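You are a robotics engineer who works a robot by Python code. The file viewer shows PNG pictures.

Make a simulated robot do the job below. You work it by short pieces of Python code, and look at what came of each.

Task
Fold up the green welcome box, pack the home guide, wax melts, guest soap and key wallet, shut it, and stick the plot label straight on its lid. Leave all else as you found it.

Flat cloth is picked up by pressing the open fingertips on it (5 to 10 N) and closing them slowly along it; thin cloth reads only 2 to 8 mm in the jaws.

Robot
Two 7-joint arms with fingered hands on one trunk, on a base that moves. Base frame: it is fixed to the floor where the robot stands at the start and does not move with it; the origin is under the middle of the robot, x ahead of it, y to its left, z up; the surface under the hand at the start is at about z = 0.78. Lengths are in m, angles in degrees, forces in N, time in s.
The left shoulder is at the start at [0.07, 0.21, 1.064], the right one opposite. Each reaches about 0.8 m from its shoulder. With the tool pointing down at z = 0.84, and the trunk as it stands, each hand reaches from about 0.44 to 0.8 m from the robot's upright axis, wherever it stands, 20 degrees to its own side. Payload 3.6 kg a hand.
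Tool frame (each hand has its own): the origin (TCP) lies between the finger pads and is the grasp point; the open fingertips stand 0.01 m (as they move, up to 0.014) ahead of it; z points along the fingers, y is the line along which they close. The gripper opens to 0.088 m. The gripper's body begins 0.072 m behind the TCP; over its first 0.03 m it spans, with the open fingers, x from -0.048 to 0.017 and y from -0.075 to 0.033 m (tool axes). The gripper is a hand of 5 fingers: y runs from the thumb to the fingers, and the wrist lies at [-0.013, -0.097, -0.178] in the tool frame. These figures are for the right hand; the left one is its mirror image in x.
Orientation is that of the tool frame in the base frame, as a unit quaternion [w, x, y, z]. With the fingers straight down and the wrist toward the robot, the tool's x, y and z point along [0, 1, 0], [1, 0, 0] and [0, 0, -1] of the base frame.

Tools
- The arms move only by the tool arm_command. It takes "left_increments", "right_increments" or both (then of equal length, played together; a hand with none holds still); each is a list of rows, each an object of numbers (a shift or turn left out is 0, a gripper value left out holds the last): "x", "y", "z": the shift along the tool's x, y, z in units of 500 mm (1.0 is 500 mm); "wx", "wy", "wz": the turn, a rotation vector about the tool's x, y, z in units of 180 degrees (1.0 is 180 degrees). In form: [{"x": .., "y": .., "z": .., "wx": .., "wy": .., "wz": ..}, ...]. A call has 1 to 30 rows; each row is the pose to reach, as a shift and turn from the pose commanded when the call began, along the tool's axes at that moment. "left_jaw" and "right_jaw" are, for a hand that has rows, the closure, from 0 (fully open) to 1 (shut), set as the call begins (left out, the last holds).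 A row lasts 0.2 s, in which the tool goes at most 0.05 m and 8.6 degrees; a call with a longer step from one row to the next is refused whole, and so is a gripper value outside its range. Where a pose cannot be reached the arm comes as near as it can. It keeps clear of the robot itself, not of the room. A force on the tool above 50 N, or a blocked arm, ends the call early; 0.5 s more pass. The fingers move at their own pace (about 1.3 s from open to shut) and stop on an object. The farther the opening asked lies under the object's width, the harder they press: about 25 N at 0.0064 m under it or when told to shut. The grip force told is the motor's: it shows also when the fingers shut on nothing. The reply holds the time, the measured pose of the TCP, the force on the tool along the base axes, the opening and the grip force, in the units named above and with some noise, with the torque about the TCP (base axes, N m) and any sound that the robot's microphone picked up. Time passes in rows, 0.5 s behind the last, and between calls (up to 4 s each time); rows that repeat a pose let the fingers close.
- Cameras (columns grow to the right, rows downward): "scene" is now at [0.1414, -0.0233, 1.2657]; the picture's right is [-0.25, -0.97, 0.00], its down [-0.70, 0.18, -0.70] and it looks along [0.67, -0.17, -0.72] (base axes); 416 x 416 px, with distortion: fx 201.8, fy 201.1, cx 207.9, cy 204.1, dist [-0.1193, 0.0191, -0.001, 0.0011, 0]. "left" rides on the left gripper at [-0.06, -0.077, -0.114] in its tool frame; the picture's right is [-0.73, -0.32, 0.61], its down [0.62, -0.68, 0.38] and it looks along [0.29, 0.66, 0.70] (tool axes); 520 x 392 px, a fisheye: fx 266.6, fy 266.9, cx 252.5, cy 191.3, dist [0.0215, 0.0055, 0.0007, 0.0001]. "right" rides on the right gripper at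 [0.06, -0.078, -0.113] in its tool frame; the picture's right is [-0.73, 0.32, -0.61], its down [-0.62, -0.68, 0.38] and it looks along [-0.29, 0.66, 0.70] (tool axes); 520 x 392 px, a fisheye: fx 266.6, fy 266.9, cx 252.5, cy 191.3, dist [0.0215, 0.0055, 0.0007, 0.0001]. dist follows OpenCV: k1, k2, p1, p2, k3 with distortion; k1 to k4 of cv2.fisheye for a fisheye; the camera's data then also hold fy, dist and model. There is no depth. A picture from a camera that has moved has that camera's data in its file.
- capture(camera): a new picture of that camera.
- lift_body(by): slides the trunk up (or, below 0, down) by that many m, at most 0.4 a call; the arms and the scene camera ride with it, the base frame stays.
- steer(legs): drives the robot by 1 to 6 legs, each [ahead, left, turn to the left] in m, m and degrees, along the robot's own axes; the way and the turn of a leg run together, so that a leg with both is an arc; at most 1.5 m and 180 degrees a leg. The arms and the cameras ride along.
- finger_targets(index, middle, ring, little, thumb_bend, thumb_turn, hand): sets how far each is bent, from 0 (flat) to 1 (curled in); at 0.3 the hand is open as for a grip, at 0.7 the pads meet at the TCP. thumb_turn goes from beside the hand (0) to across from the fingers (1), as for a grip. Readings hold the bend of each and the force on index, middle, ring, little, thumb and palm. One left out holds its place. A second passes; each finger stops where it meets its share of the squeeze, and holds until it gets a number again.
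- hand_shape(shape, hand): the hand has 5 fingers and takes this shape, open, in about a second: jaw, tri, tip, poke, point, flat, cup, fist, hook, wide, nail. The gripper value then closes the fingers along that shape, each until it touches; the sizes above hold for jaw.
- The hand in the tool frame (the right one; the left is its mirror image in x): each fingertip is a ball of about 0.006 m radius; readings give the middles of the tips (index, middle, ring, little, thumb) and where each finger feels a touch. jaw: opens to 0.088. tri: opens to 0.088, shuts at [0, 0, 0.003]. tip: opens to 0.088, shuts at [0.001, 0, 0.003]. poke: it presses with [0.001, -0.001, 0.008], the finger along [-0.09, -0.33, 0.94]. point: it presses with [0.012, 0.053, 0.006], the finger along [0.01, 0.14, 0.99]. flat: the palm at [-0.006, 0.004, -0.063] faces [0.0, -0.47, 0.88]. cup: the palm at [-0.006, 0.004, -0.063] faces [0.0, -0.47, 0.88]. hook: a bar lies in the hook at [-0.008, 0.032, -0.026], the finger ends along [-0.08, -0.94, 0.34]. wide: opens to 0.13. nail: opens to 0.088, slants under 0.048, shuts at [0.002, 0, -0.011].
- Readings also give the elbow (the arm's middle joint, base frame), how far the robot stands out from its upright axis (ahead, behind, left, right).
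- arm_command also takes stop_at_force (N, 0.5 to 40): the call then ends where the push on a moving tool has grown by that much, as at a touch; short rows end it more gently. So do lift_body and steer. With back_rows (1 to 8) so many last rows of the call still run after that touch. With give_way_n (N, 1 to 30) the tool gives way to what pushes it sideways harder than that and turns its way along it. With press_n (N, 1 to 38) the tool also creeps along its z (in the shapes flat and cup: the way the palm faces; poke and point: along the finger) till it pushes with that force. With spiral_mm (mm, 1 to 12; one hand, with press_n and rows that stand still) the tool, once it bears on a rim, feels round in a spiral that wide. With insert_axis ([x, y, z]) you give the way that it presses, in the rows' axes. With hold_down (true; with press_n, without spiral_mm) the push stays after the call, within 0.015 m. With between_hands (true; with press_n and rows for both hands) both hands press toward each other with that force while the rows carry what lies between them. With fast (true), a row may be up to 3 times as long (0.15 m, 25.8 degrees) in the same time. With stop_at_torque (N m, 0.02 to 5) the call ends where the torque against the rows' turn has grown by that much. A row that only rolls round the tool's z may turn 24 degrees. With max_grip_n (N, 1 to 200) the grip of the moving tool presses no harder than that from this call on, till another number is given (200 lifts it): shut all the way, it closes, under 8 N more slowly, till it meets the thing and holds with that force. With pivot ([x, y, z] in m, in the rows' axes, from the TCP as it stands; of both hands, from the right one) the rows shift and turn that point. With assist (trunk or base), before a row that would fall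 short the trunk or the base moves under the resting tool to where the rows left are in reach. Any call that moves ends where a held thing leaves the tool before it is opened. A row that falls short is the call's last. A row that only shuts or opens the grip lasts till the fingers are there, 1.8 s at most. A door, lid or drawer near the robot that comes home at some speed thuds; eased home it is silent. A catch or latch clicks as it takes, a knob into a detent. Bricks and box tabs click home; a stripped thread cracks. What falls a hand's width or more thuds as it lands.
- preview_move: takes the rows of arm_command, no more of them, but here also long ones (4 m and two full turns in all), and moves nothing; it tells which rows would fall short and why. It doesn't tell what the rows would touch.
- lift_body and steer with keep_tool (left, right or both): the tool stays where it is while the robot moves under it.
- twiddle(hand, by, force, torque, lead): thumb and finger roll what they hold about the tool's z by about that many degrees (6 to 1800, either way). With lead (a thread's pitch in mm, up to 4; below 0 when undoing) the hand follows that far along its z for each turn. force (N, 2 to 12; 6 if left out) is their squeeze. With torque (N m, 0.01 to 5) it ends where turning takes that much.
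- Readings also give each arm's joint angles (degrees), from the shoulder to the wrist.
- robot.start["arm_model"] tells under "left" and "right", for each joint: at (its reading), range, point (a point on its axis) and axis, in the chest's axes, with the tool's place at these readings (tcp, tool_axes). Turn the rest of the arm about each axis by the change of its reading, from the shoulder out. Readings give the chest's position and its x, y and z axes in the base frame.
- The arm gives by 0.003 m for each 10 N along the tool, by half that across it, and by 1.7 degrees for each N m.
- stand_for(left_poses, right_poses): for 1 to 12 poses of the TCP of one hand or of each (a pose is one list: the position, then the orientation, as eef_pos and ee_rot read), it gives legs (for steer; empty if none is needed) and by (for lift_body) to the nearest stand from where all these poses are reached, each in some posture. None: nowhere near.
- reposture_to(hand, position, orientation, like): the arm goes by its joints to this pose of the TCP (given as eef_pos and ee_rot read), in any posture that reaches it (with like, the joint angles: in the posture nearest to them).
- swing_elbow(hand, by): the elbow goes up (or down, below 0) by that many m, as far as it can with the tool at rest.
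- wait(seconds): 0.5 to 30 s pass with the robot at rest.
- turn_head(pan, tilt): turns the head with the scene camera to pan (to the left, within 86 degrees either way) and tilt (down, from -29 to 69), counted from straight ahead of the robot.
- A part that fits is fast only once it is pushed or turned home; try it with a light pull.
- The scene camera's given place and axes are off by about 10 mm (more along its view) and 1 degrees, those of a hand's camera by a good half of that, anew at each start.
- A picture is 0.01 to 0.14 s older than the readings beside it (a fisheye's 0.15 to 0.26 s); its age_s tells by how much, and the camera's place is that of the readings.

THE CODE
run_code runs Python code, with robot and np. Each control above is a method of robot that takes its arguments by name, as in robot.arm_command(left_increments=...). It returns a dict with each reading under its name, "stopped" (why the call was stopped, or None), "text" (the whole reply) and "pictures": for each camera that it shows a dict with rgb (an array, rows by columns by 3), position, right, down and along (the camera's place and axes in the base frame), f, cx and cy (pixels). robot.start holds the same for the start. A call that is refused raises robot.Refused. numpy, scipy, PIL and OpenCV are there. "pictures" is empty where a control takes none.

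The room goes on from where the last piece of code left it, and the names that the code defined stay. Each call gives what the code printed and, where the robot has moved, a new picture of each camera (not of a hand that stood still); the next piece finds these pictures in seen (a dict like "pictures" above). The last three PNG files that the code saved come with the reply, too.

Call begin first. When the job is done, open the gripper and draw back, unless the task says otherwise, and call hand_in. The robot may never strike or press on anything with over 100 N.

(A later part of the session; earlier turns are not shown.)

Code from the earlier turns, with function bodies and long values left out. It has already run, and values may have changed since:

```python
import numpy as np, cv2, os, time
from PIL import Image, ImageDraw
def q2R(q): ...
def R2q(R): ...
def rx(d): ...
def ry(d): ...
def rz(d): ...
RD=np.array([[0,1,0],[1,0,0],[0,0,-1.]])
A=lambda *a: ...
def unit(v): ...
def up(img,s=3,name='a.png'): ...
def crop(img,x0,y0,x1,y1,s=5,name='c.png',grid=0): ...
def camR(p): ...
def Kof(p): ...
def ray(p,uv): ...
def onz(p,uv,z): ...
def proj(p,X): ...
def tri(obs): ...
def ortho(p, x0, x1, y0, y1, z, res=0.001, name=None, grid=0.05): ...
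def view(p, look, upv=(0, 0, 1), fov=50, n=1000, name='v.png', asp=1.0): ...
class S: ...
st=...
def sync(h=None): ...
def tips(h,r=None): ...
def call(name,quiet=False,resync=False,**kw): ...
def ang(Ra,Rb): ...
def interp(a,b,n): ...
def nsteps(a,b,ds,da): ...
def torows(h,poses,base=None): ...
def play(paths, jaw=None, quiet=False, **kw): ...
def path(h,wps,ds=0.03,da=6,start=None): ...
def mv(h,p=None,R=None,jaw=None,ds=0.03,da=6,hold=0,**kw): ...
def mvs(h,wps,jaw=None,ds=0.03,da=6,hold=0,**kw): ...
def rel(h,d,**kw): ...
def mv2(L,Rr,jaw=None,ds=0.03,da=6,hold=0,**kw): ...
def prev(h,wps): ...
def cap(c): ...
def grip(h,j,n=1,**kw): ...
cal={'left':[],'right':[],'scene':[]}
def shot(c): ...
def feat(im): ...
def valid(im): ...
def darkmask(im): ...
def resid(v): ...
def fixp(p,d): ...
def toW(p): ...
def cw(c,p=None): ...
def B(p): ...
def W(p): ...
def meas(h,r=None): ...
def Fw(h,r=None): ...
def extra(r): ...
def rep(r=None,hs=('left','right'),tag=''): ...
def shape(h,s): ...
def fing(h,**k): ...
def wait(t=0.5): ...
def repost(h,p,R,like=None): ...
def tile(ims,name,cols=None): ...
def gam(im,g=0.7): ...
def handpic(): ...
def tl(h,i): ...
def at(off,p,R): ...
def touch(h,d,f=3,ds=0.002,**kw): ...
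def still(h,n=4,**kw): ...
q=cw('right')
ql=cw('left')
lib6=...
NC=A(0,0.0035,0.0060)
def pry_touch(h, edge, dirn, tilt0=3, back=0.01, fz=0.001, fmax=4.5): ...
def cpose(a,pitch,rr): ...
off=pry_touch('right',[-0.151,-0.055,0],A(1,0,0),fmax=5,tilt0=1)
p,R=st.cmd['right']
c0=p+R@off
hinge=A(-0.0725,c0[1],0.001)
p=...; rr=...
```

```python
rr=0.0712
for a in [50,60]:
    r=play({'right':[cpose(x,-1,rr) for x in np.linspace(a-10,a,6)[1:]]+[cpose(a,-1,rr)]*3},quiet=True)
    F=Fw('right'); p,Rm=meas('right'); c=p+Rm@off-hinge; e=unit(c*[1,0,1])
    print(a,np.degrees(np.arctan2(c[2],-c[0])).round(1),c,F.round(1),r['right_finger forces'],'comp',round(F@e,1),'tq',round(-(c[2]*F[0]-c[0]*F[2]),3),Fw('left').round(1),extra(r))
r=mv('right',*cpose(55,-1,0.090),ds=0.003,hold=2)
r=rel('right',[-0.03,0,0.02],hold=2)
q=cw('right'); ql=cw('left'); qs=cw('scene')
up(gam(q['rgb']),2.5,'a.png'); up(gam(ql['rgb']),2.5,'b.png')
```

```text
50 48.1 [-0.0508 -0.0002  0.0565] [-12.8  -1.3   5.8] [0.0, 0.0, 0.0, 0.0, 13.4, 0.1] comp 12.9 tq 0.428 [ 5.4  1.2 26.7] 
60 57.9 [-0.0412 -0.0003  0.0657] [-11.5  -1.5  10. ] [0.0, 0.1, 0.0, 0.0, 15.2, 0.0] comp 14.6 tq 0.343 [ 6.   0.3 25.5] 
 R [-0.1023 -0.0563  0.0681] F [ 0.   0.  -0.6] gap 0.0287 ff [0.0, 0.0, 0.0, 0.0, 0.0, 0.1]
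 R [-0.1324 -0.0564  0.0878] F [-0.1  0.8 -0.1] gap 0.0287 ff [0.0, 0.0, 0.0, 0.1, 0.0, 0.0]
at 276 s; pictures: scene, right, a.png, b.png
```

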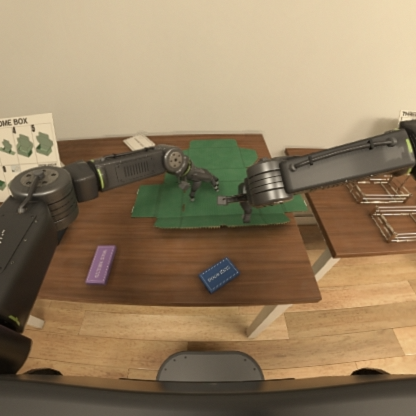

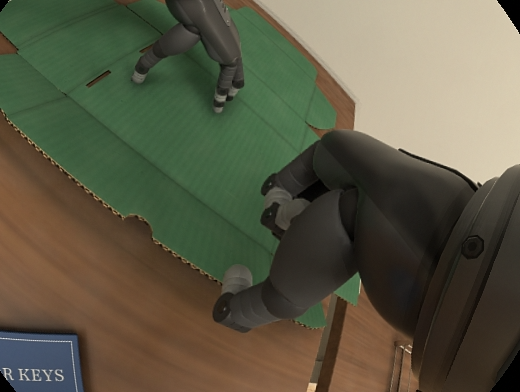

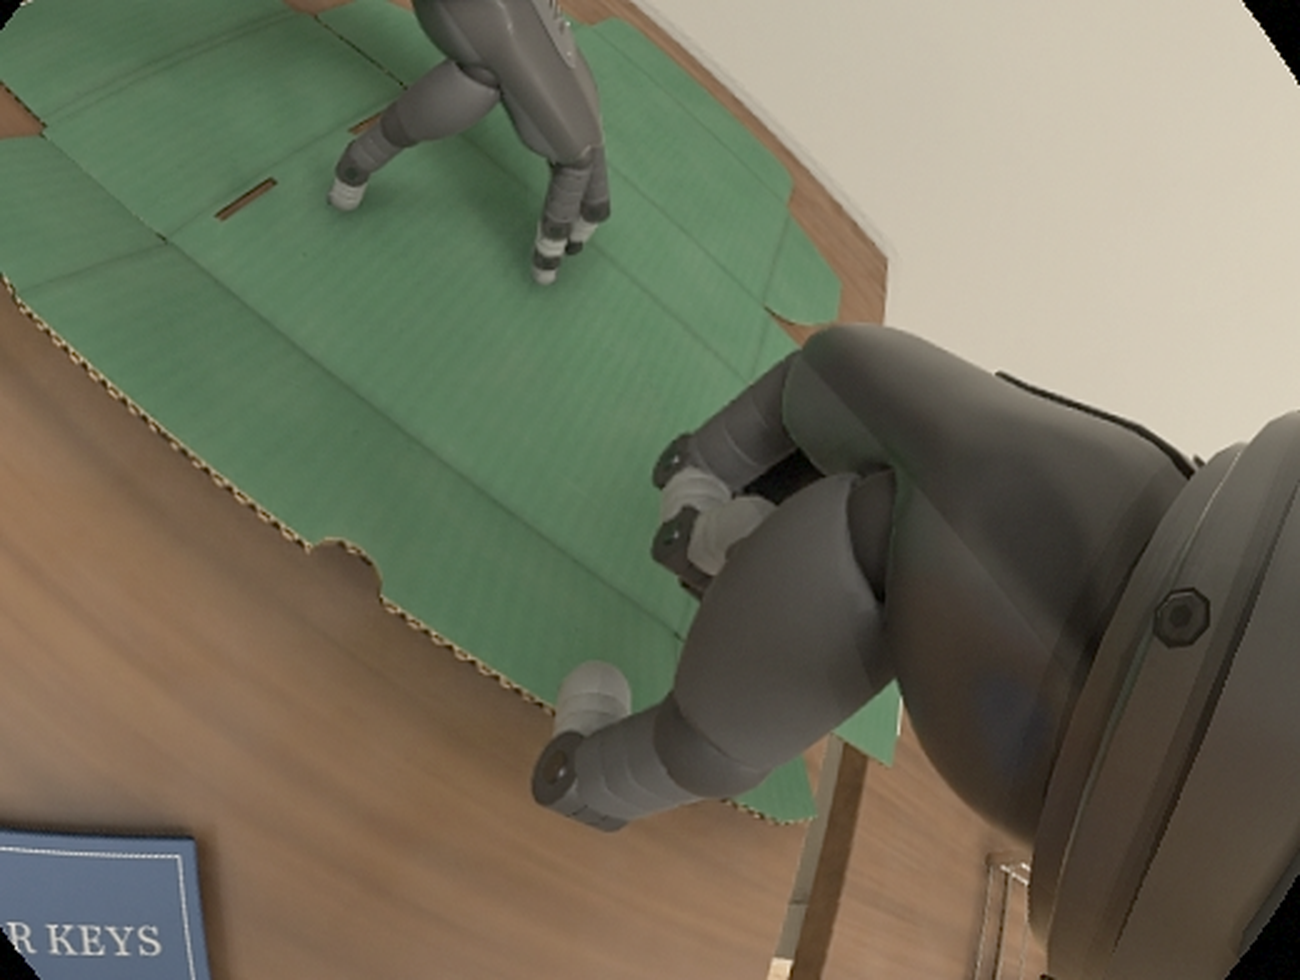

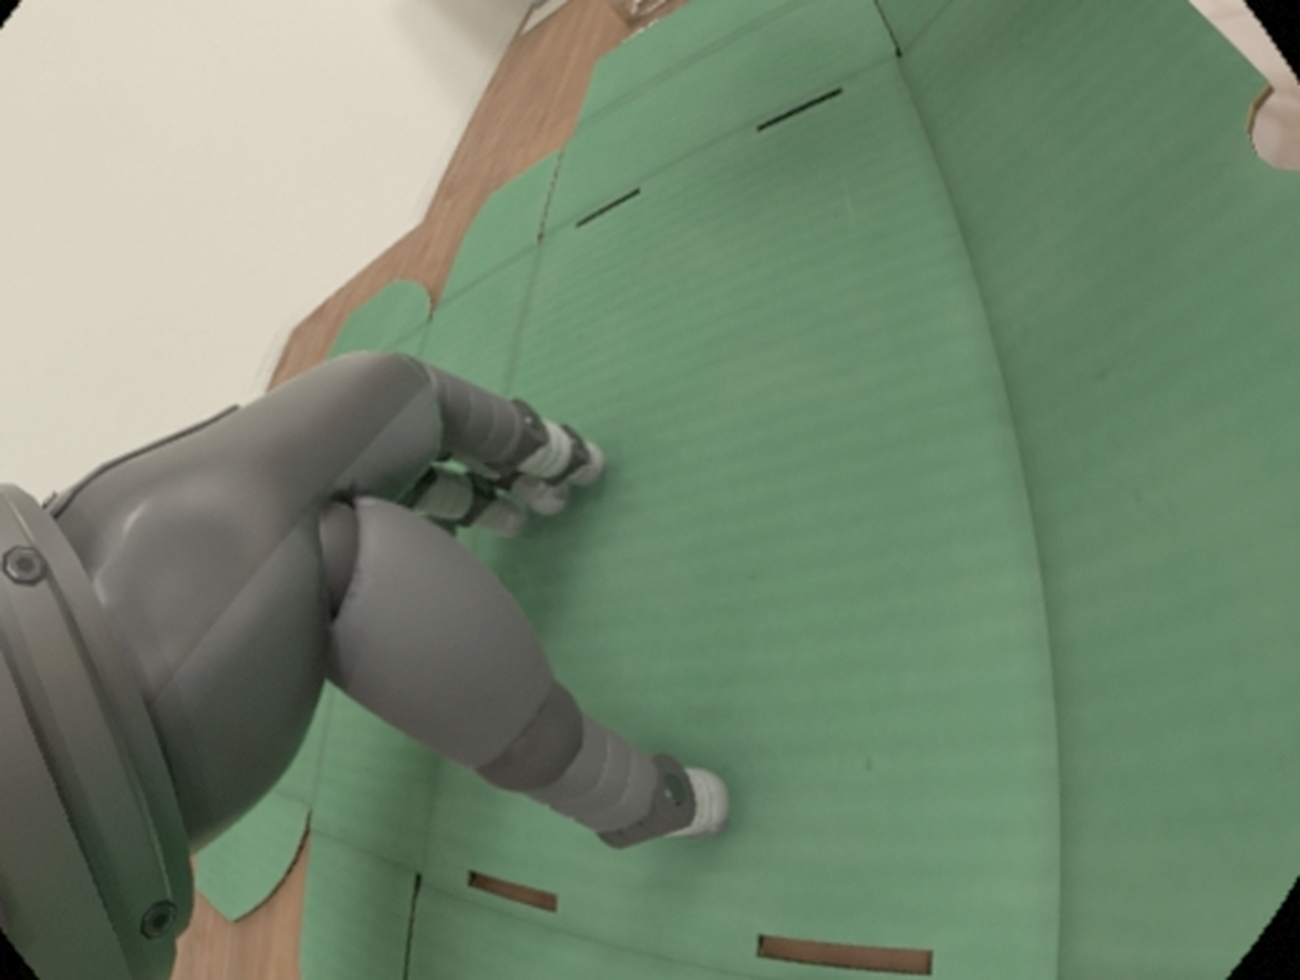

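```python
lib7=r'''
HU,HV,HW=0.081,0.125,0.079
def T4(R=np.eye(3),p=(0,0,0)):
    T=np.eye(4); T[:3,:3]=R; T[:3,3]=p; return T
def hingeT(parent,pos,yaw,a):
    # child frame: x outward from the hinge, y along it, z = inner face normal
    return parent@T4(rz(yaw),(pos[0],pos[1],0))@T4(ry(-a))
def frames(s):
    F={}; F['floor']=T4(rz(s['yaw']),(s['u'],s['v'],0.001))
    F['front']=hingeT(F['floor'],(-HU,0),180,s['front']); F['back']=hingeT(F['floor'],(HU,0),0,s['back'])
    F['eFL']=hingeT(F['front'],(0,-0.1222),-90,s['eFL']); F['eFR']=hingeT(F['front'],(0,0.1222),90,s['eFR'])
    F['eBL']=hingeT(F['back'],(0,0.1222),90,s['eBL']); F['eBR']=hingeT(F['back'],(0,-0.1222),-90,s['eBR'])
    for k,sg in (('L',1),('R',-1)):
        F['s'+k]=hingeT(F['floor'],(0,sg*HV),sg*90,s['s'+k])
        F['p'+k]=hingeT(F['s'+k],(HW,0),0,s['i'+k]/2); F['i'+k]=hingeT(F['p'+k],(0.0065,0),0,s['i'+k]/2)
    F['lid']=hingeT(F['back'],(0.0785,0),0,s['lid'])
    F['dL']=hingeT(F['lid'],(0,0.1135),90,s['dL']); F['dR']=hingeT(F['lid'],(0,-0.1135),-90,s['dR'])
    F['tuck']=hingeT(F['lid'],(0.1575,0),0,s['tuck'])
    return F
_ear=[(0,0.003),(0.075,0.003),(0.0785,0.007),(0.0785,0.059),(0.053,0.073),(0,0.077)]
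_dust=[(0,0.002),(0.018,0.009),(0.035,0.022),(0.053,0.044),(0.069,0.071),(0.069,0.130),(0,0.152)]
_m=lambda P:[(x,-y) for x,y in P]
_notch=[(HW-0.011*np.cos(a),0.011*np.sin(a)) for a in np.linspace(-np.pi/2,np.pi/2,7)]
POLY={'floor':[(-HU,-HV),(HU,-HV),(HU,HV),(-HU,HV)],
 'front':[(0,-0.1222),(HW,-0.1222)]+_notch+[(HW,0.1222),(0,0.1222)],'back':[(0,-0.1222),(0.0785,-0.1222),(0.0785,0.1222),(0,0.1222)],
 'eFL':_ear,'eFR':_m(_ear),'eBL':_m(_ear),'eBR':_ear,
 'lid':[(0,-0.1135),(0.1575,-0.1135),(0.1575,0.1135),(0,0.1135)],'dL':_m(_dust),'dR':_dust,
 'tuck':[(0,-0.110),(0.060,-0.110),(0.075,-0.098),(0.075,0.098),(0.060,0.110),(0,0.110)]}
for k in 'LR':
    POLY['s'+k]=[(0,-0.082),(HW,-0.082),(HW,0.082),(0,0.082)]; POLY['p'+k]=[(0,-0.079),(0.0065,-0.079),(0.0065,0.079),(0,0.079)]
    POLY['i'+k]=[(0,-0.079),(0.0775,-0.077),(0.0775,0.077),(0,0.079)]
def pt(s,name,x,y,z=0): return (frames(s)[name]@A(x,y,z,1))[:3]
def polys(s,n=6):
    F=frames(s); out={}
    for k,P in POLY.items():
        P=np.array(P); Q=np.roll(P,-1,0); t=(np.arange(n)/n)[None,:,None]
        D=(P[:,None]*(1-t)+Q[:,None]*t).reshape(-1,2)
        out[k]=D@F[k][:3,:2].T+F[k][:3,3]
    return out
def overlay(q,s,sc=2.5,name=None,g=0.7,only=None,pts=None):
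    im=Image.fromarray(gam(q['rgb'],g)).resize((int(q['rgb'].shape[1]*sc),int(q['rgb'].shape[0]*sc)),Image.BICUBIC); d=ImageDraw.Draw(im,'RGBA')
    for k,P in polys(s).items():
        if only and k not in only: continue
        uv=(proj(q,P)+0.5)*sc; ok=unitrows(P-q['position'])@q['along']>(0.15 if q['model']=='fisheye' else 0.45)
        for i in range(len(P)):
            j=(i+1)%len(P)
            if ok[i] and ok[j]: d.line([tuple(uv[i]),tuple(uv[j])],fill=(255,40,40,170))
    if pts is not None:
        for u_,v_ in (proj(q,pts)+0.5)*sc: d.ellipse([u_-3,v_-3,u_+3,v_+3],outline=(255,255,0,255))
    if name: im.save(name)
    return np.array(im)
def unitrows(X): return X/np.linalg.norm(X,axis=1)[:,None]
def gmask(q):
    f=cv2.GaussianBlur(q['rgb'],(3,3),0.6).astype(np.float32); g=(f[...,1]-f[...,0])/(f.sum(2)+20)
    soft=np.clip((g+0.01)/0.06,0,1)
    sat=(f.max(2)-f.min(2))/(f.max(2)+1)
    hand=((sat<0.22)&(f.max(2)<125))|(f.max(2)<12)
    hand=cv2.dilate(cv2.morphologyEx(hand.astype(np.uint8),cv2.MORPH_OPEN,np.ones((4,4))),np.ones((5,5)))
    return soft,1.0-hand
def render(q,s,ss=2):
    H,W_=q['rgb'].shape[:2]; M=np.zeros((H*ss,W_*ss),np.uint8)
    for k,P in polys(s).items():
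        ok=unitrows(P-q['position'])@q['along']>(-0.3 if q['model']=='fisheye' else 0.4)
        if ok.sum()<3: continue
        uv=((proj(q,P[ok])+0.5)*ss-0.5)
        cv2.fillPoly(M,[np.round(uv*16).astype(np.int32)],255,shift=4)
    return cv2.resize(M,(W_,H),interpolation=cv2.INTER_AREA)/255.
def fit(s,qs,keys,wide=(),rounds=3):
    s=dict(s); G=[gmask(q) for q in qs]
    def cost(s): return sum((w*(render(q,s)-g)**2).sum() for q,(g,w) in zip(qs,G))
    for k in wide:
        c=[(cost({**s,k:a}),a) for a in np.arange(s[k]-45,s[k]+46,5.)]; s[k]=min(c)[1]
    best=cost(s); step={k:(0.004 if k in('u','v') else 1.0 if k=='yaw' else 4.0) for k in keys}
    for it in range(rounds+2):
        for k in keys:
            for sg in (1,-1):
                moved=False
                while True:
                    t={**s,k:s[k]+sg*step[k]}; c=cost(t)
                    if c<best-1e-6: s,best,moved=t,c,True
                    else: break
                if moved: break
            step[k]/=2
    print('fit',round(best),{k:round(float(s[k]),4 if k in('u','v') else 1) for k in dict.fromkeys(list(keys)+list(wide))})
    return s
def fitpts(s,obs,keys):
    # obs: (camera, panel, x, y, pixel)
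    def res(v):
        t={**s,**dict(zip(keys,v))}
        return np.concatenate([proj(q,pt(t,n,x,y))[0]-np.array(uv) for q,n,x,y,uv in obs])
    from scipy.optimize import least_squares
    sol=least_squares(res,[s[k] for k in keys],x_scale=[0.001 if k in('u','v') else 1 for k in keys])
    print({k:round(float(v),4) for k,v in zip(keys,sol.x)},'res',res(sol.x).round(1))
    return {**s,**dict(zip(keys,map(float,sol.x)))}
'''
open('lib7.py','w').write(lib7); exec(lib7)
bx=dict(u=0.007,v=0.0,yaw=1.2,front=30,back=0,eFL=0,eFR=0,eBL=0,eBR=0,sL=0,sR=0,iL=0,iR=0,lid=0,dL=0,dR=0,tuck=0)
t=time.time()
bx=fit(bx,[q,ql,qs],['u','v','yaw','front'],wide=['front']); print(time.time()-t)
overlay(q,bx,name='a.png'); overlay(qs,bx,3,name='b.png');
```

```text
fit 15911 {'u': 0.0083, 'v': -0.0018, 'yaw': 1.8, 'front': 27.8}
1.2598490715026855
at 276 s; pictures: a.png, b.png
```

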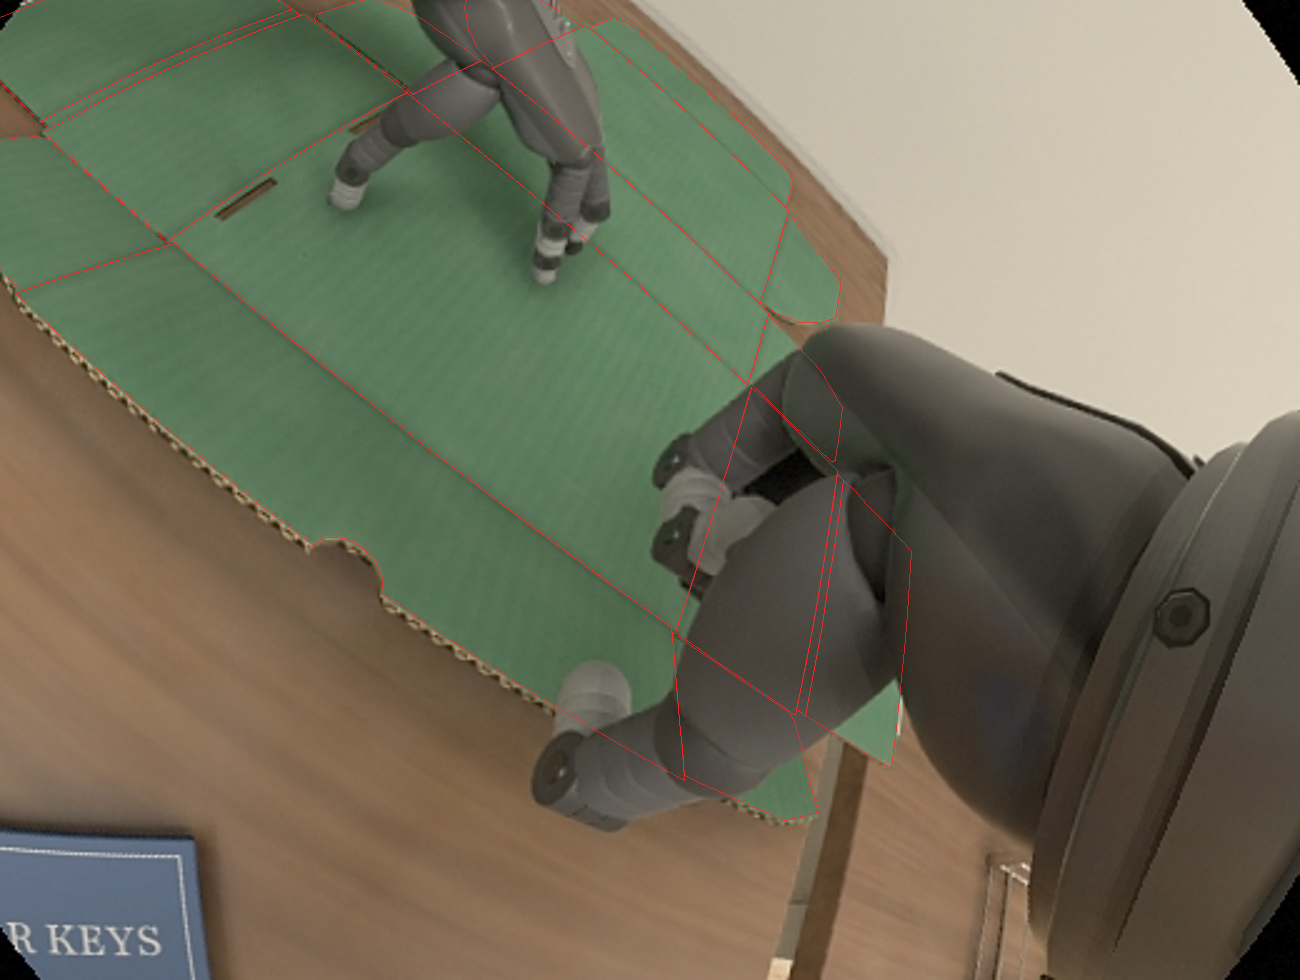

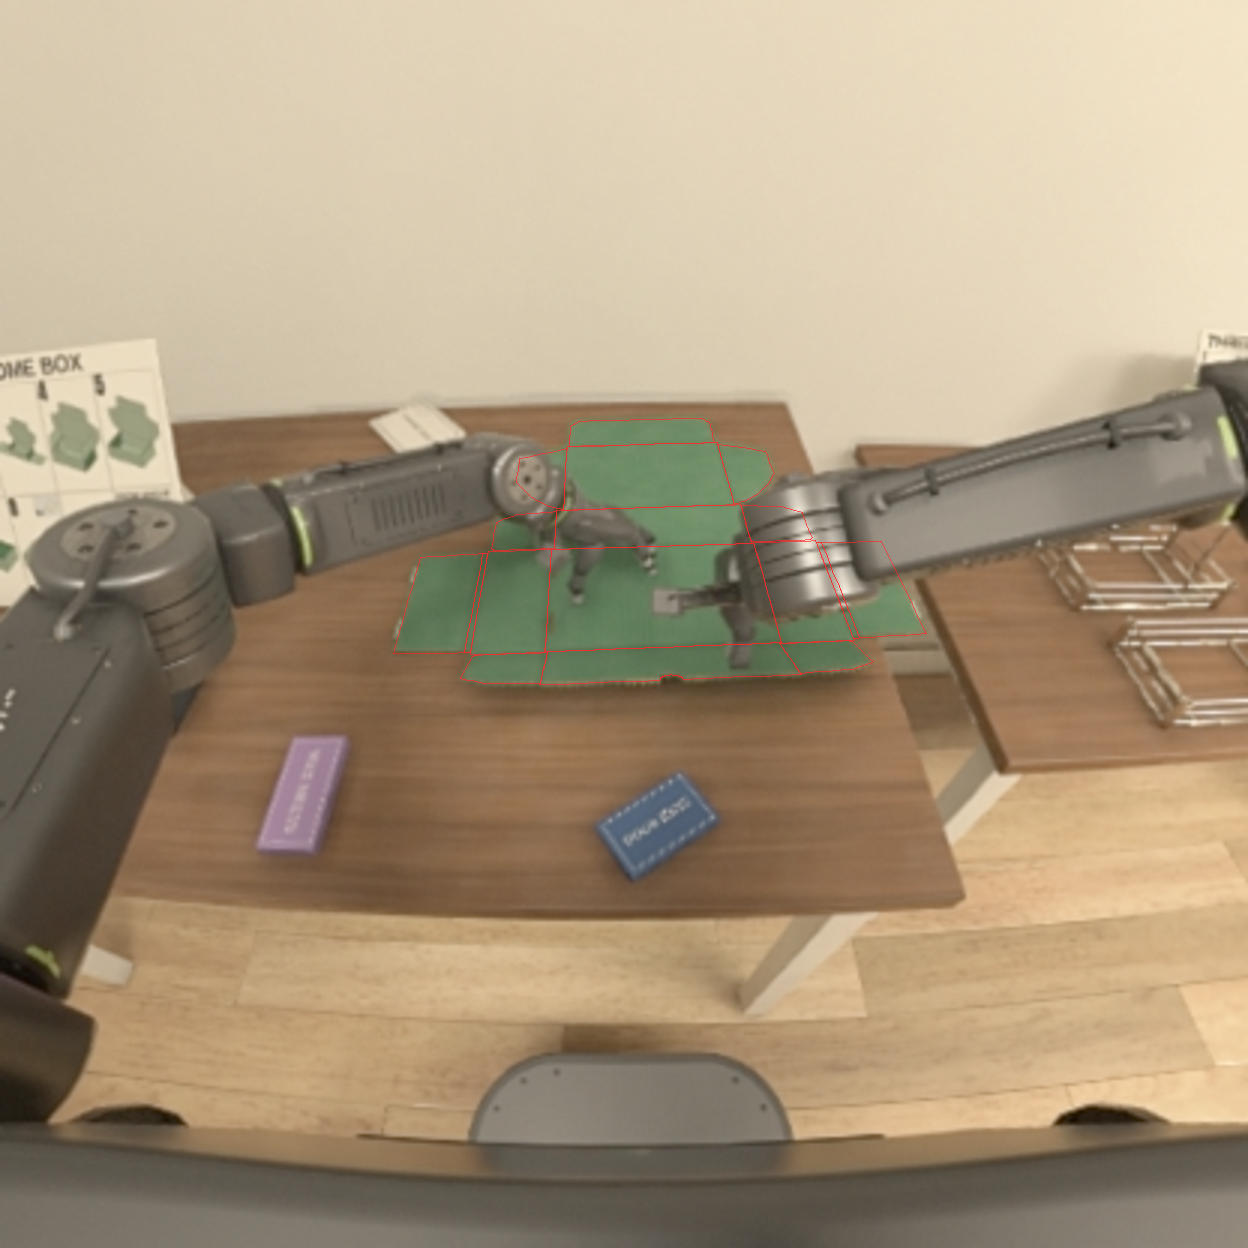

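```python
lib8=r'''
def ballpos(s,name,a,x,y,side=-1,key=None,rad=0.007):
    return pt({**s,(key or name):a},name,x,y,side*rad)
def unhold(h,dz=0.02):
    sync(h); return rel(h,[0,0,dz],ds=0.01,quiet=True)
def holdat(h,p,R,f=20,zs=0.025):
    mv(h,[p[0],p[1],zs],R,hold=1,quiet=True); touch(h,[0,0,-(zs-0.002)],3); return still(h,8,press_n=f,hold_down=True)
def look(keys=(),wide=(),cams=('scene','left','right'),show=('scene','left','right'),use=None):
    global bx,Q
    Q={c:cw(c) for c in cams}
    if keys or wide: bx=fit(bx,[Q[c] for c in (use or cams)],list(keys),wide=wide)
    for c in show:
        if c=='scene':
            v=view(Q[c],[bx['u']+0.02,bx['v'],0.06],fov=62,n=520,asp=0.8,name=None); overlay(v,bx,2.2,name='o_scene.png',g=0.8)
        else: overlay(Q[c],bx,2.2,name='o_%s.png'%c)
'''
open('lib8.py','w').write(lib8); exec(lib8)
unhold('left')
holdat('left',[0.045,0.045],rz(-88)@RD,22)
r=fing('right',index=0,middle=0,ring=0,little=0); wait(1)
th=tl('right',4); print(st.r['right_fingertips'])
Rr=ry(-5)@RD
b0=ballpos(bx,'front',20,0.069,0.06); print(b0)
r=mvs('right',[at(th,b0+A(-0.03,0,0.03),Rr),at(th,b0+A(-0.025,0,0.002),Rr)],hold=2)
look(['u','v','yaw','front'],show=('right',))
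```

```text
!! off left [-0.0014 -0.0001 -0.0145] 1.4
 L [0.0142 0.0487 0.0167] F [ 0.5 -0.3  0.2] gap 0.0844 ff [0.0, 0.0, 0.0, 0.0, 0.0, 0.0]
   !! off left [-0.0048  0.0013 -0.0032] 4.2
 L [0.0402 0.0463 0.0218] F [ 0.2 -0.2 -0.5] gap 0.0875 ff [0.1, 0.0, 0.0, 0.0, 0.1, 0.0]
   >> left hand out of reach, approached as far as the arm can: row 5 (row 5: the arm is stretched; short by 0.005 m and 4.0 degrees)
 L [0.0398 0.0454 0.0119] F [0.6 0.6 2.3] gap 0.0875 ff [0.0, 2.1, 0.1, 0.0, 0.1, 0.0]
   >> left hand out of reach, approached as far as the arm can: row 9 (row 9: the arm is stretched; short by 0.003 m and 0.0 degrees) | stopped in row 10 (left hand): the force on the tool changed by as much as was asked; the commanded pose now lies on the row's line, as far along as the tool got
 L [0.0384 0.0469 0.0105] F [-0.1  1.8 14.1] gap 0.0861 ff [0.1, 12.1, 0.1, 0.0, 1.4, 0.1]
   >> left hand out of reach, approached as far as the arm can: row 2 (row 2: the arm is stretched; short by 0.0 m and 0.0 degrees)
[[0.0071, 0.0424, -0.0089], [-0.01, 0.0568, -0.0054], [-0.025, 0.0475, -0.0094], [-0.038, 0.0376, -0.0221], [0.0013, -0.0261, -0.011]]
[-0.138  -0.0664  0.018 ]
 R [-0.1368 -0.0685  0.0095] F [0.3 0.2 0.3] gap 0.0917 ff [0.1, 0.1, 0.1, 0.0, 0.0, 0.0]
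fit 17596 {'u': 0.0085, 'v': -0.0018, 'yaw': 1.8, 'front': 27.8}
at 289 s; pictures: scene, right, left, o_right.png
```

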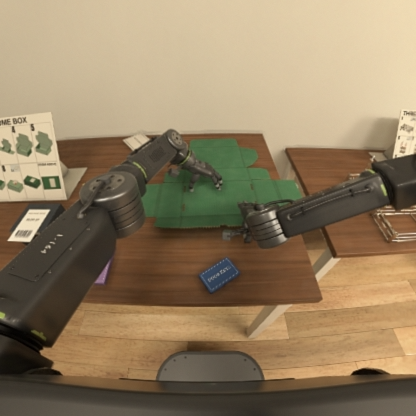

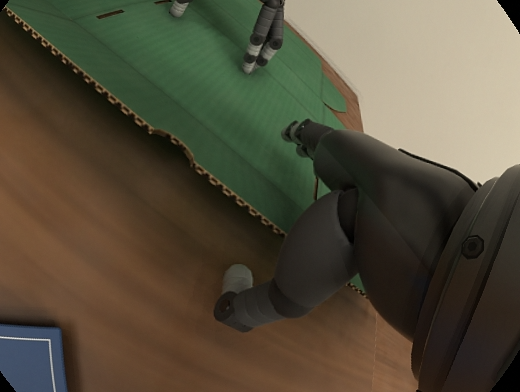

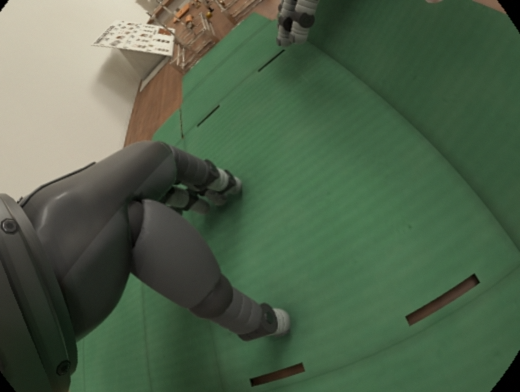

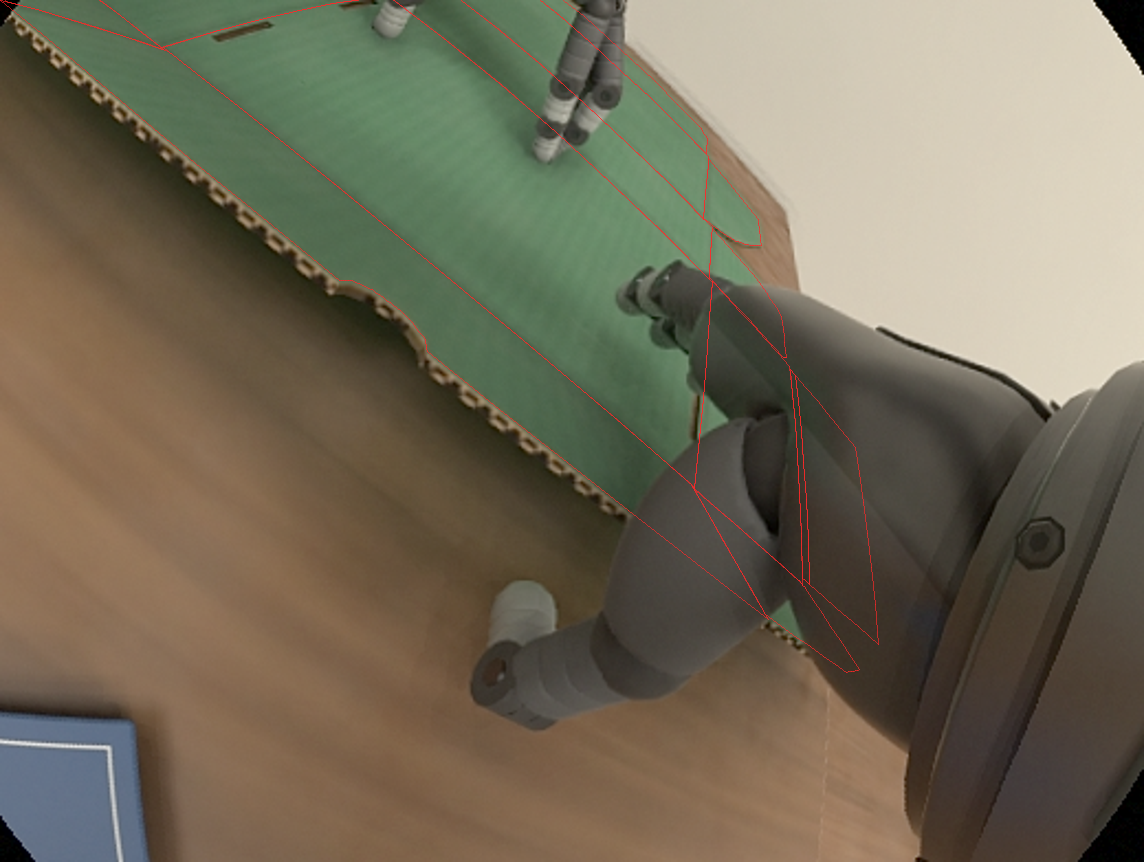

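```python
print(st.r['right_fingertips'])
th=tl('right',4)
def foldarc(h,off,Rf,name,angs,x,y,step=5,key=None,side=-1,stages=None,rad=0.007,fmax=14):
    a0=angs[0]
    for a in angs[1:]:
        n=max(1,int(np.ceil(abs(a-a0)/step)))
        ps=[at(off,ballpos(bx,name,t,x(t) if callable(x) else x,y,side,key,rad),Rf(t) if callable(Rf) else Rf) for t in np.linspace(a0,a,n+1)[1:]]
        ps=path(h,ps,ds=0.02,da=6)
        r=play({h:ps+[ps[-1]]*2},quiet=True); a0=a
        p,Rm=meas(h); c=p+Rm@off; Fr=frames({**bx,(key or name):a})[name]; l=Fr[:3,:3].T@(c-Fr[:3,3]); f=Fr[:3,:3].T@Fw(h)
        print(a,'loc',l,'f',f.round(1),'tq',round(-f[2]*l[0]+f[0]*l[2],3),r[h+'_finger forces'],extra(r))
        if not st.ok or np.linalg.norm(f)>fmax: print('halt'); return False
    return True
r=mv('right',*at(th,b0,Rr),ds=0.01)
foldarc('right',th,Rr,'front',[20,40,60,80,100,120],lambda t:0.069-0.003*min(1,t/90),0.06)
rep(hs=['left'])
look(['u','v','yaw'],show=())
bx['front']=118
look(['front'],show=('scene','left','right'))
```

```text
[[0.0099, 0.0804, -0.0189], [-0.0091, 0.0873, -0.0141], [-0.0274, 0.079, -0.0162], [-0.0443, 0.0619, -0.0294], [0.0013, -0.0261, -0.011]]
 R [-0.112 -0.069  0.009] F [-0.3 -0.2  0.8] gap 0.093 ff [0.0, 0.0, 0.0, 0.1, 0.0, 0.1]
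40 loc [ 0.0682  0.0605 -0.0091] f [-0.8 -0.3 -2.3] tq 0.165 [0.0, 0.0, 0.0, 0.0, 1.7, 0.0] 
60 loc [ 0.0665  0.06   -0.0079] f [-0.4 -0.6 -3.7] tq 0.252 [0.0, 0.0, 0.1, 0.1, 4.0, 0.0] 
80 loc [ 0.066   0.0597 -0.0096] f [-0.2 -0.6 -3.9] tq 0.257 [0.0, 0.0, 0.0, 0.0, 4.0, 0.1] 
100 loc [ 0.0642  0.06   -0.0092] f [-1.1  0.1 -3.4] tq 0.228 [0.0, 0.0, 0.0, 0.1, 3.8, 0.0] 
120 loc [ 0.0631  0.0589 -0.0085] f [-2.2  0.2 -4. ] tq 0.271 [0.1, 0.1, 0.0, 0.1, 4.1, 0.1] 
 L [0.0381 0.0459 0.0112] F [ 2.1  1.7 15.6] gap 0.0816 ff [0.1, 14.6, 0.0, 0.1, 0.6, 0.0]
fit 29714 {'u': 0.076, 'v': -0.0045, 'yaw': -4.5}
fit 99855 {'front': 152.0}
at 302 s; pictures: scene, right, o_scene.png, o_left.png, o_right.png
```

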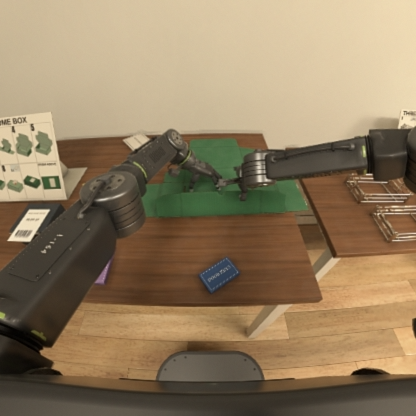

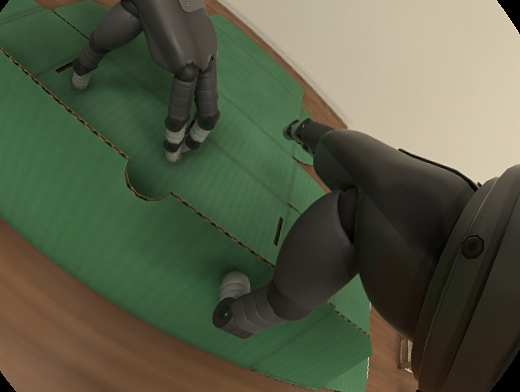

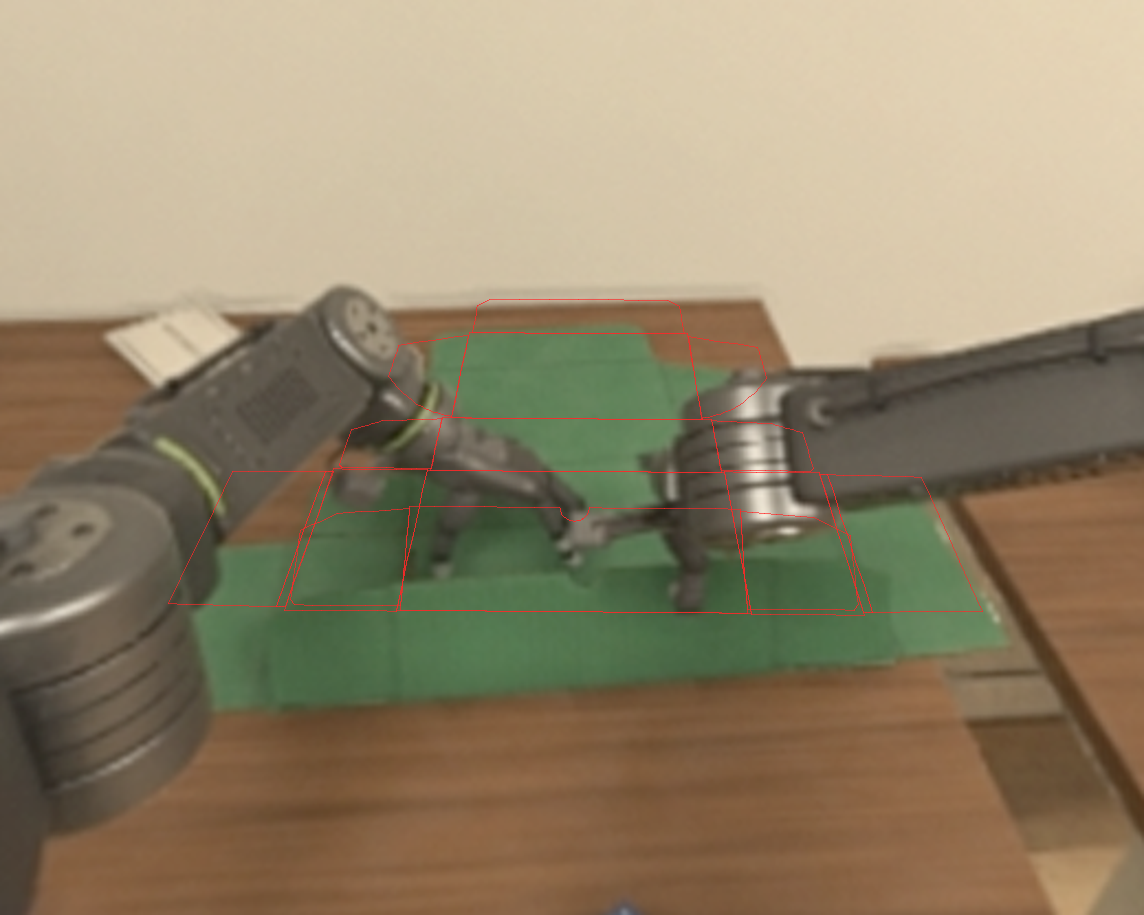

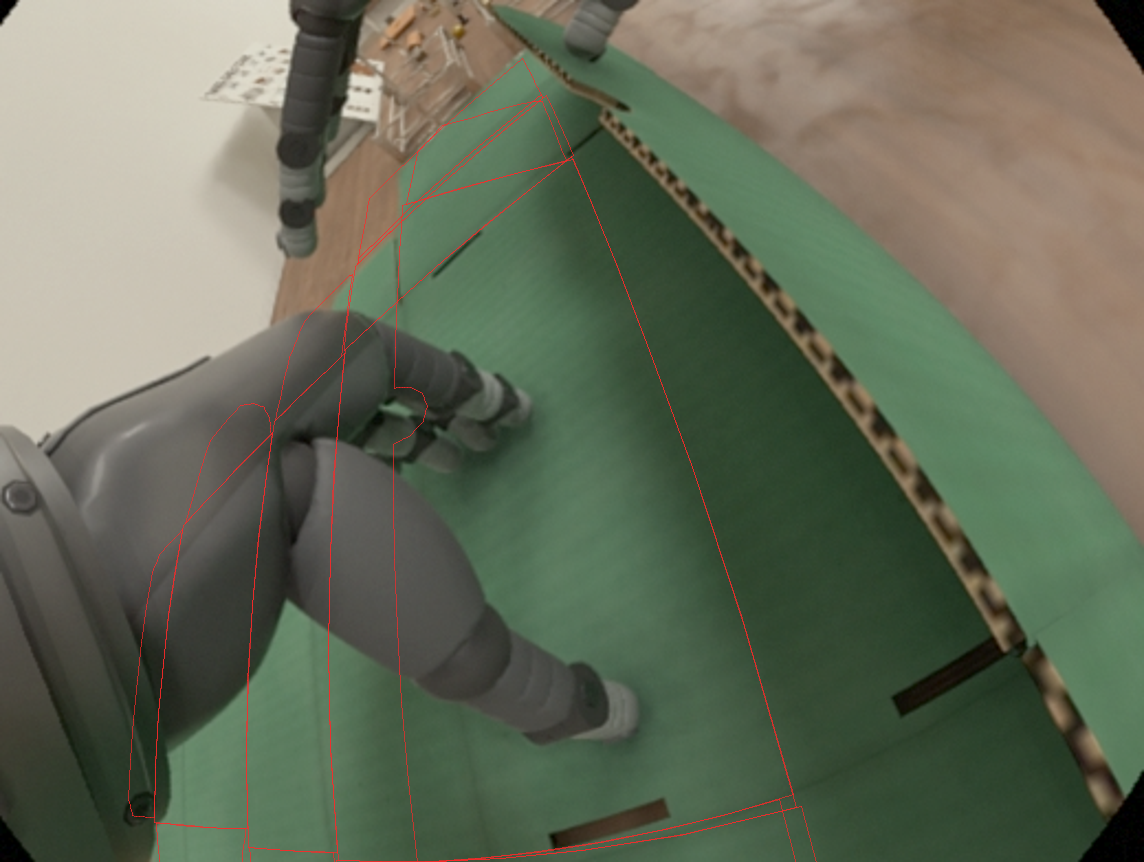

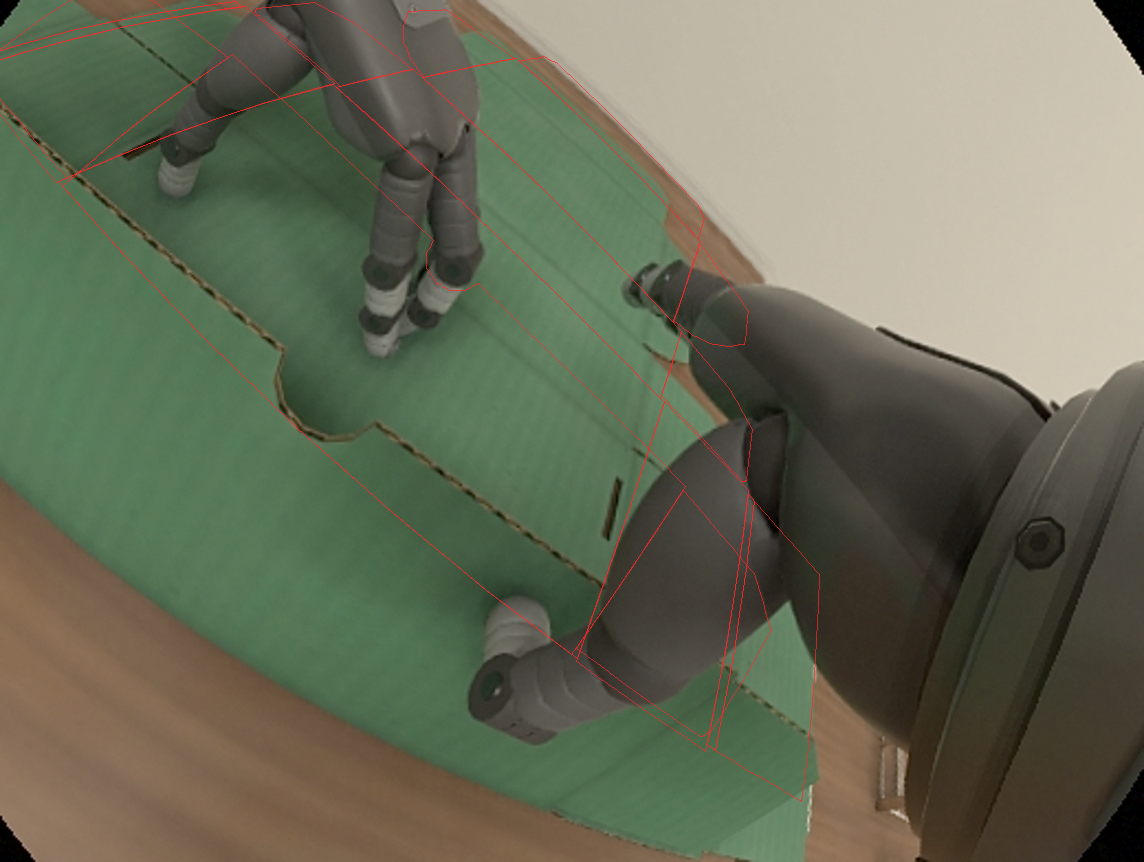

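```python
bx.update(u=0.0085,v=-0.0018,yaw=1.8,front=118)
bx=fitpts(bx,[(Q['right'],'front',HW,-0.011,(282/2.2,347/2.2)),(Q['right'],'front',HW,0.011,(377/2.2,424/2.2))],['front'])
foldarc('right',th,Rr,'front',[120,70],0.066,0.06)
r=rel('right',[-0.01,0,0.05],hold=2)
bx['front']=88
look(['front','u','v','yaw'],show=('right',),use=('right','scene'))
```

```text
{'front': 116.1335} res [2.9 3.4 1.3 0.7]
70 loc [ 0.0661  0.061  -0.0079] f [ 0.2 -0.4 -0.5] tq 0.033 [0.0, 0.0, 0.0, 0.0, 0.0, 0.1] 
 R [-0.0852 -0.067   0.1006] F [-0.5 -0.3 -0.4] gap 0.0931 ff [0.0, 0.0, 0.0, 0.0, 0.0, 0.0]
fit 7038 {'front': 88.0, 'u': 0.007, 'v': 0.0002, 'yaw': 1.8}
at 308 s; pictures: scene, right, o_right.png
```

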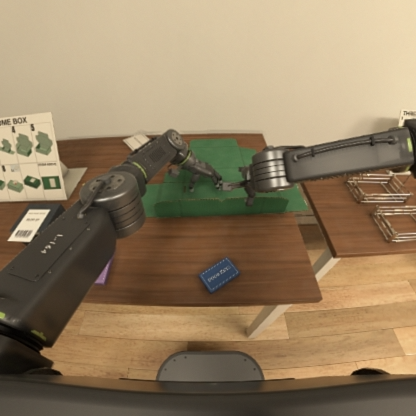

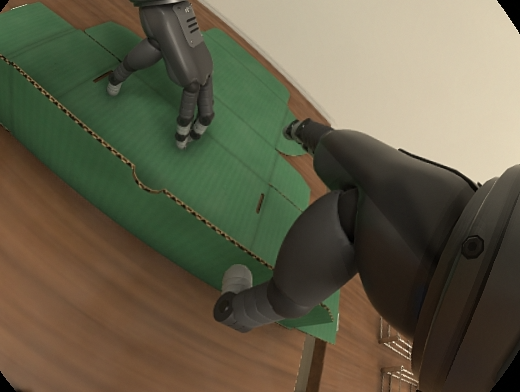

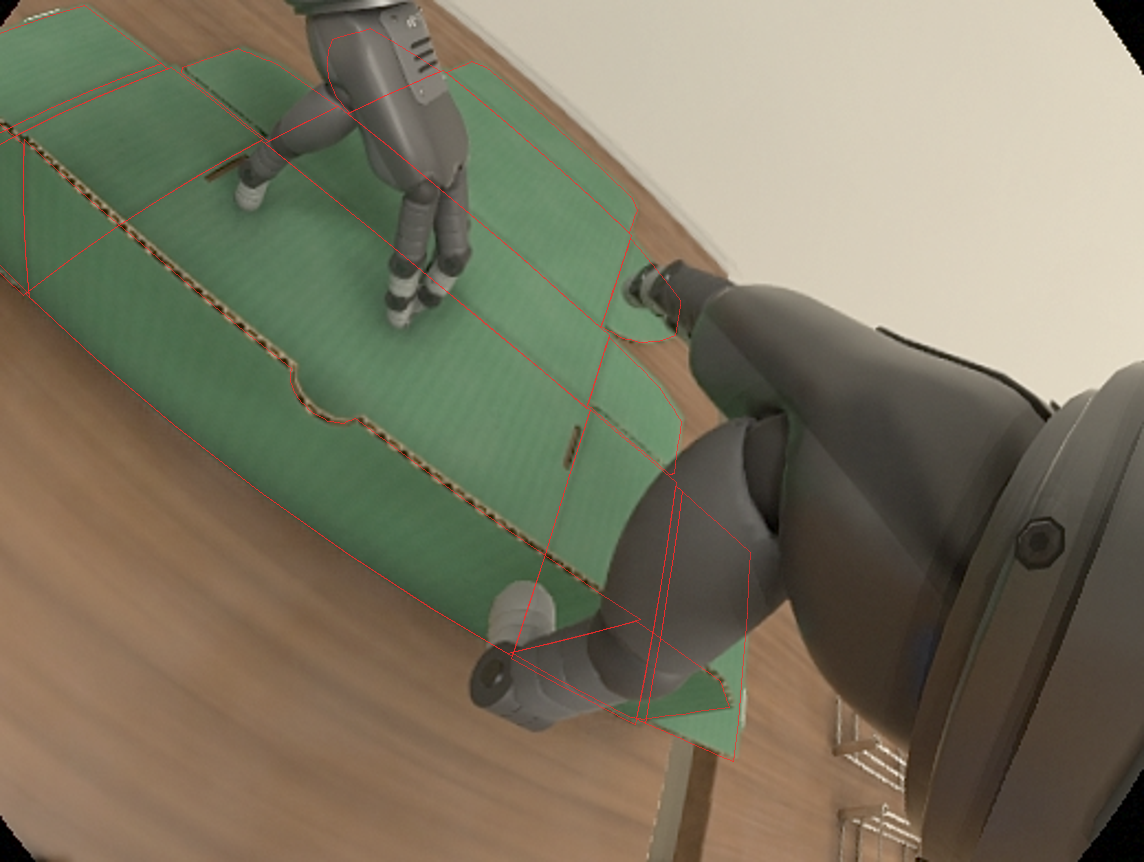

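```python
qa=cw('scene',cal['scene'][2]); qb=cw('right',cal['right'][5]); qc=cw('left',cal['left'][2]); qd=cw('right',cal['right'][3])
ims=[]
for q_ in (qa,qb,qc):
    ortho(q_,-0.40,0.45,-0.62,-0.12,0.0,0.001,'t.png'); ims.append(np.array(Image.open('t.png')))
os.remove('t.png')
tile(ims,'a.png')
for q_ in (qa,qb,qc): print(q_['position'])
```

```text
[-0.4897  0.0069  0.4714]
[-0.1915 -0.152   0.3855]
[-0.0651  0.1722  0.2936]
at 308 s; pictures: a.png
```

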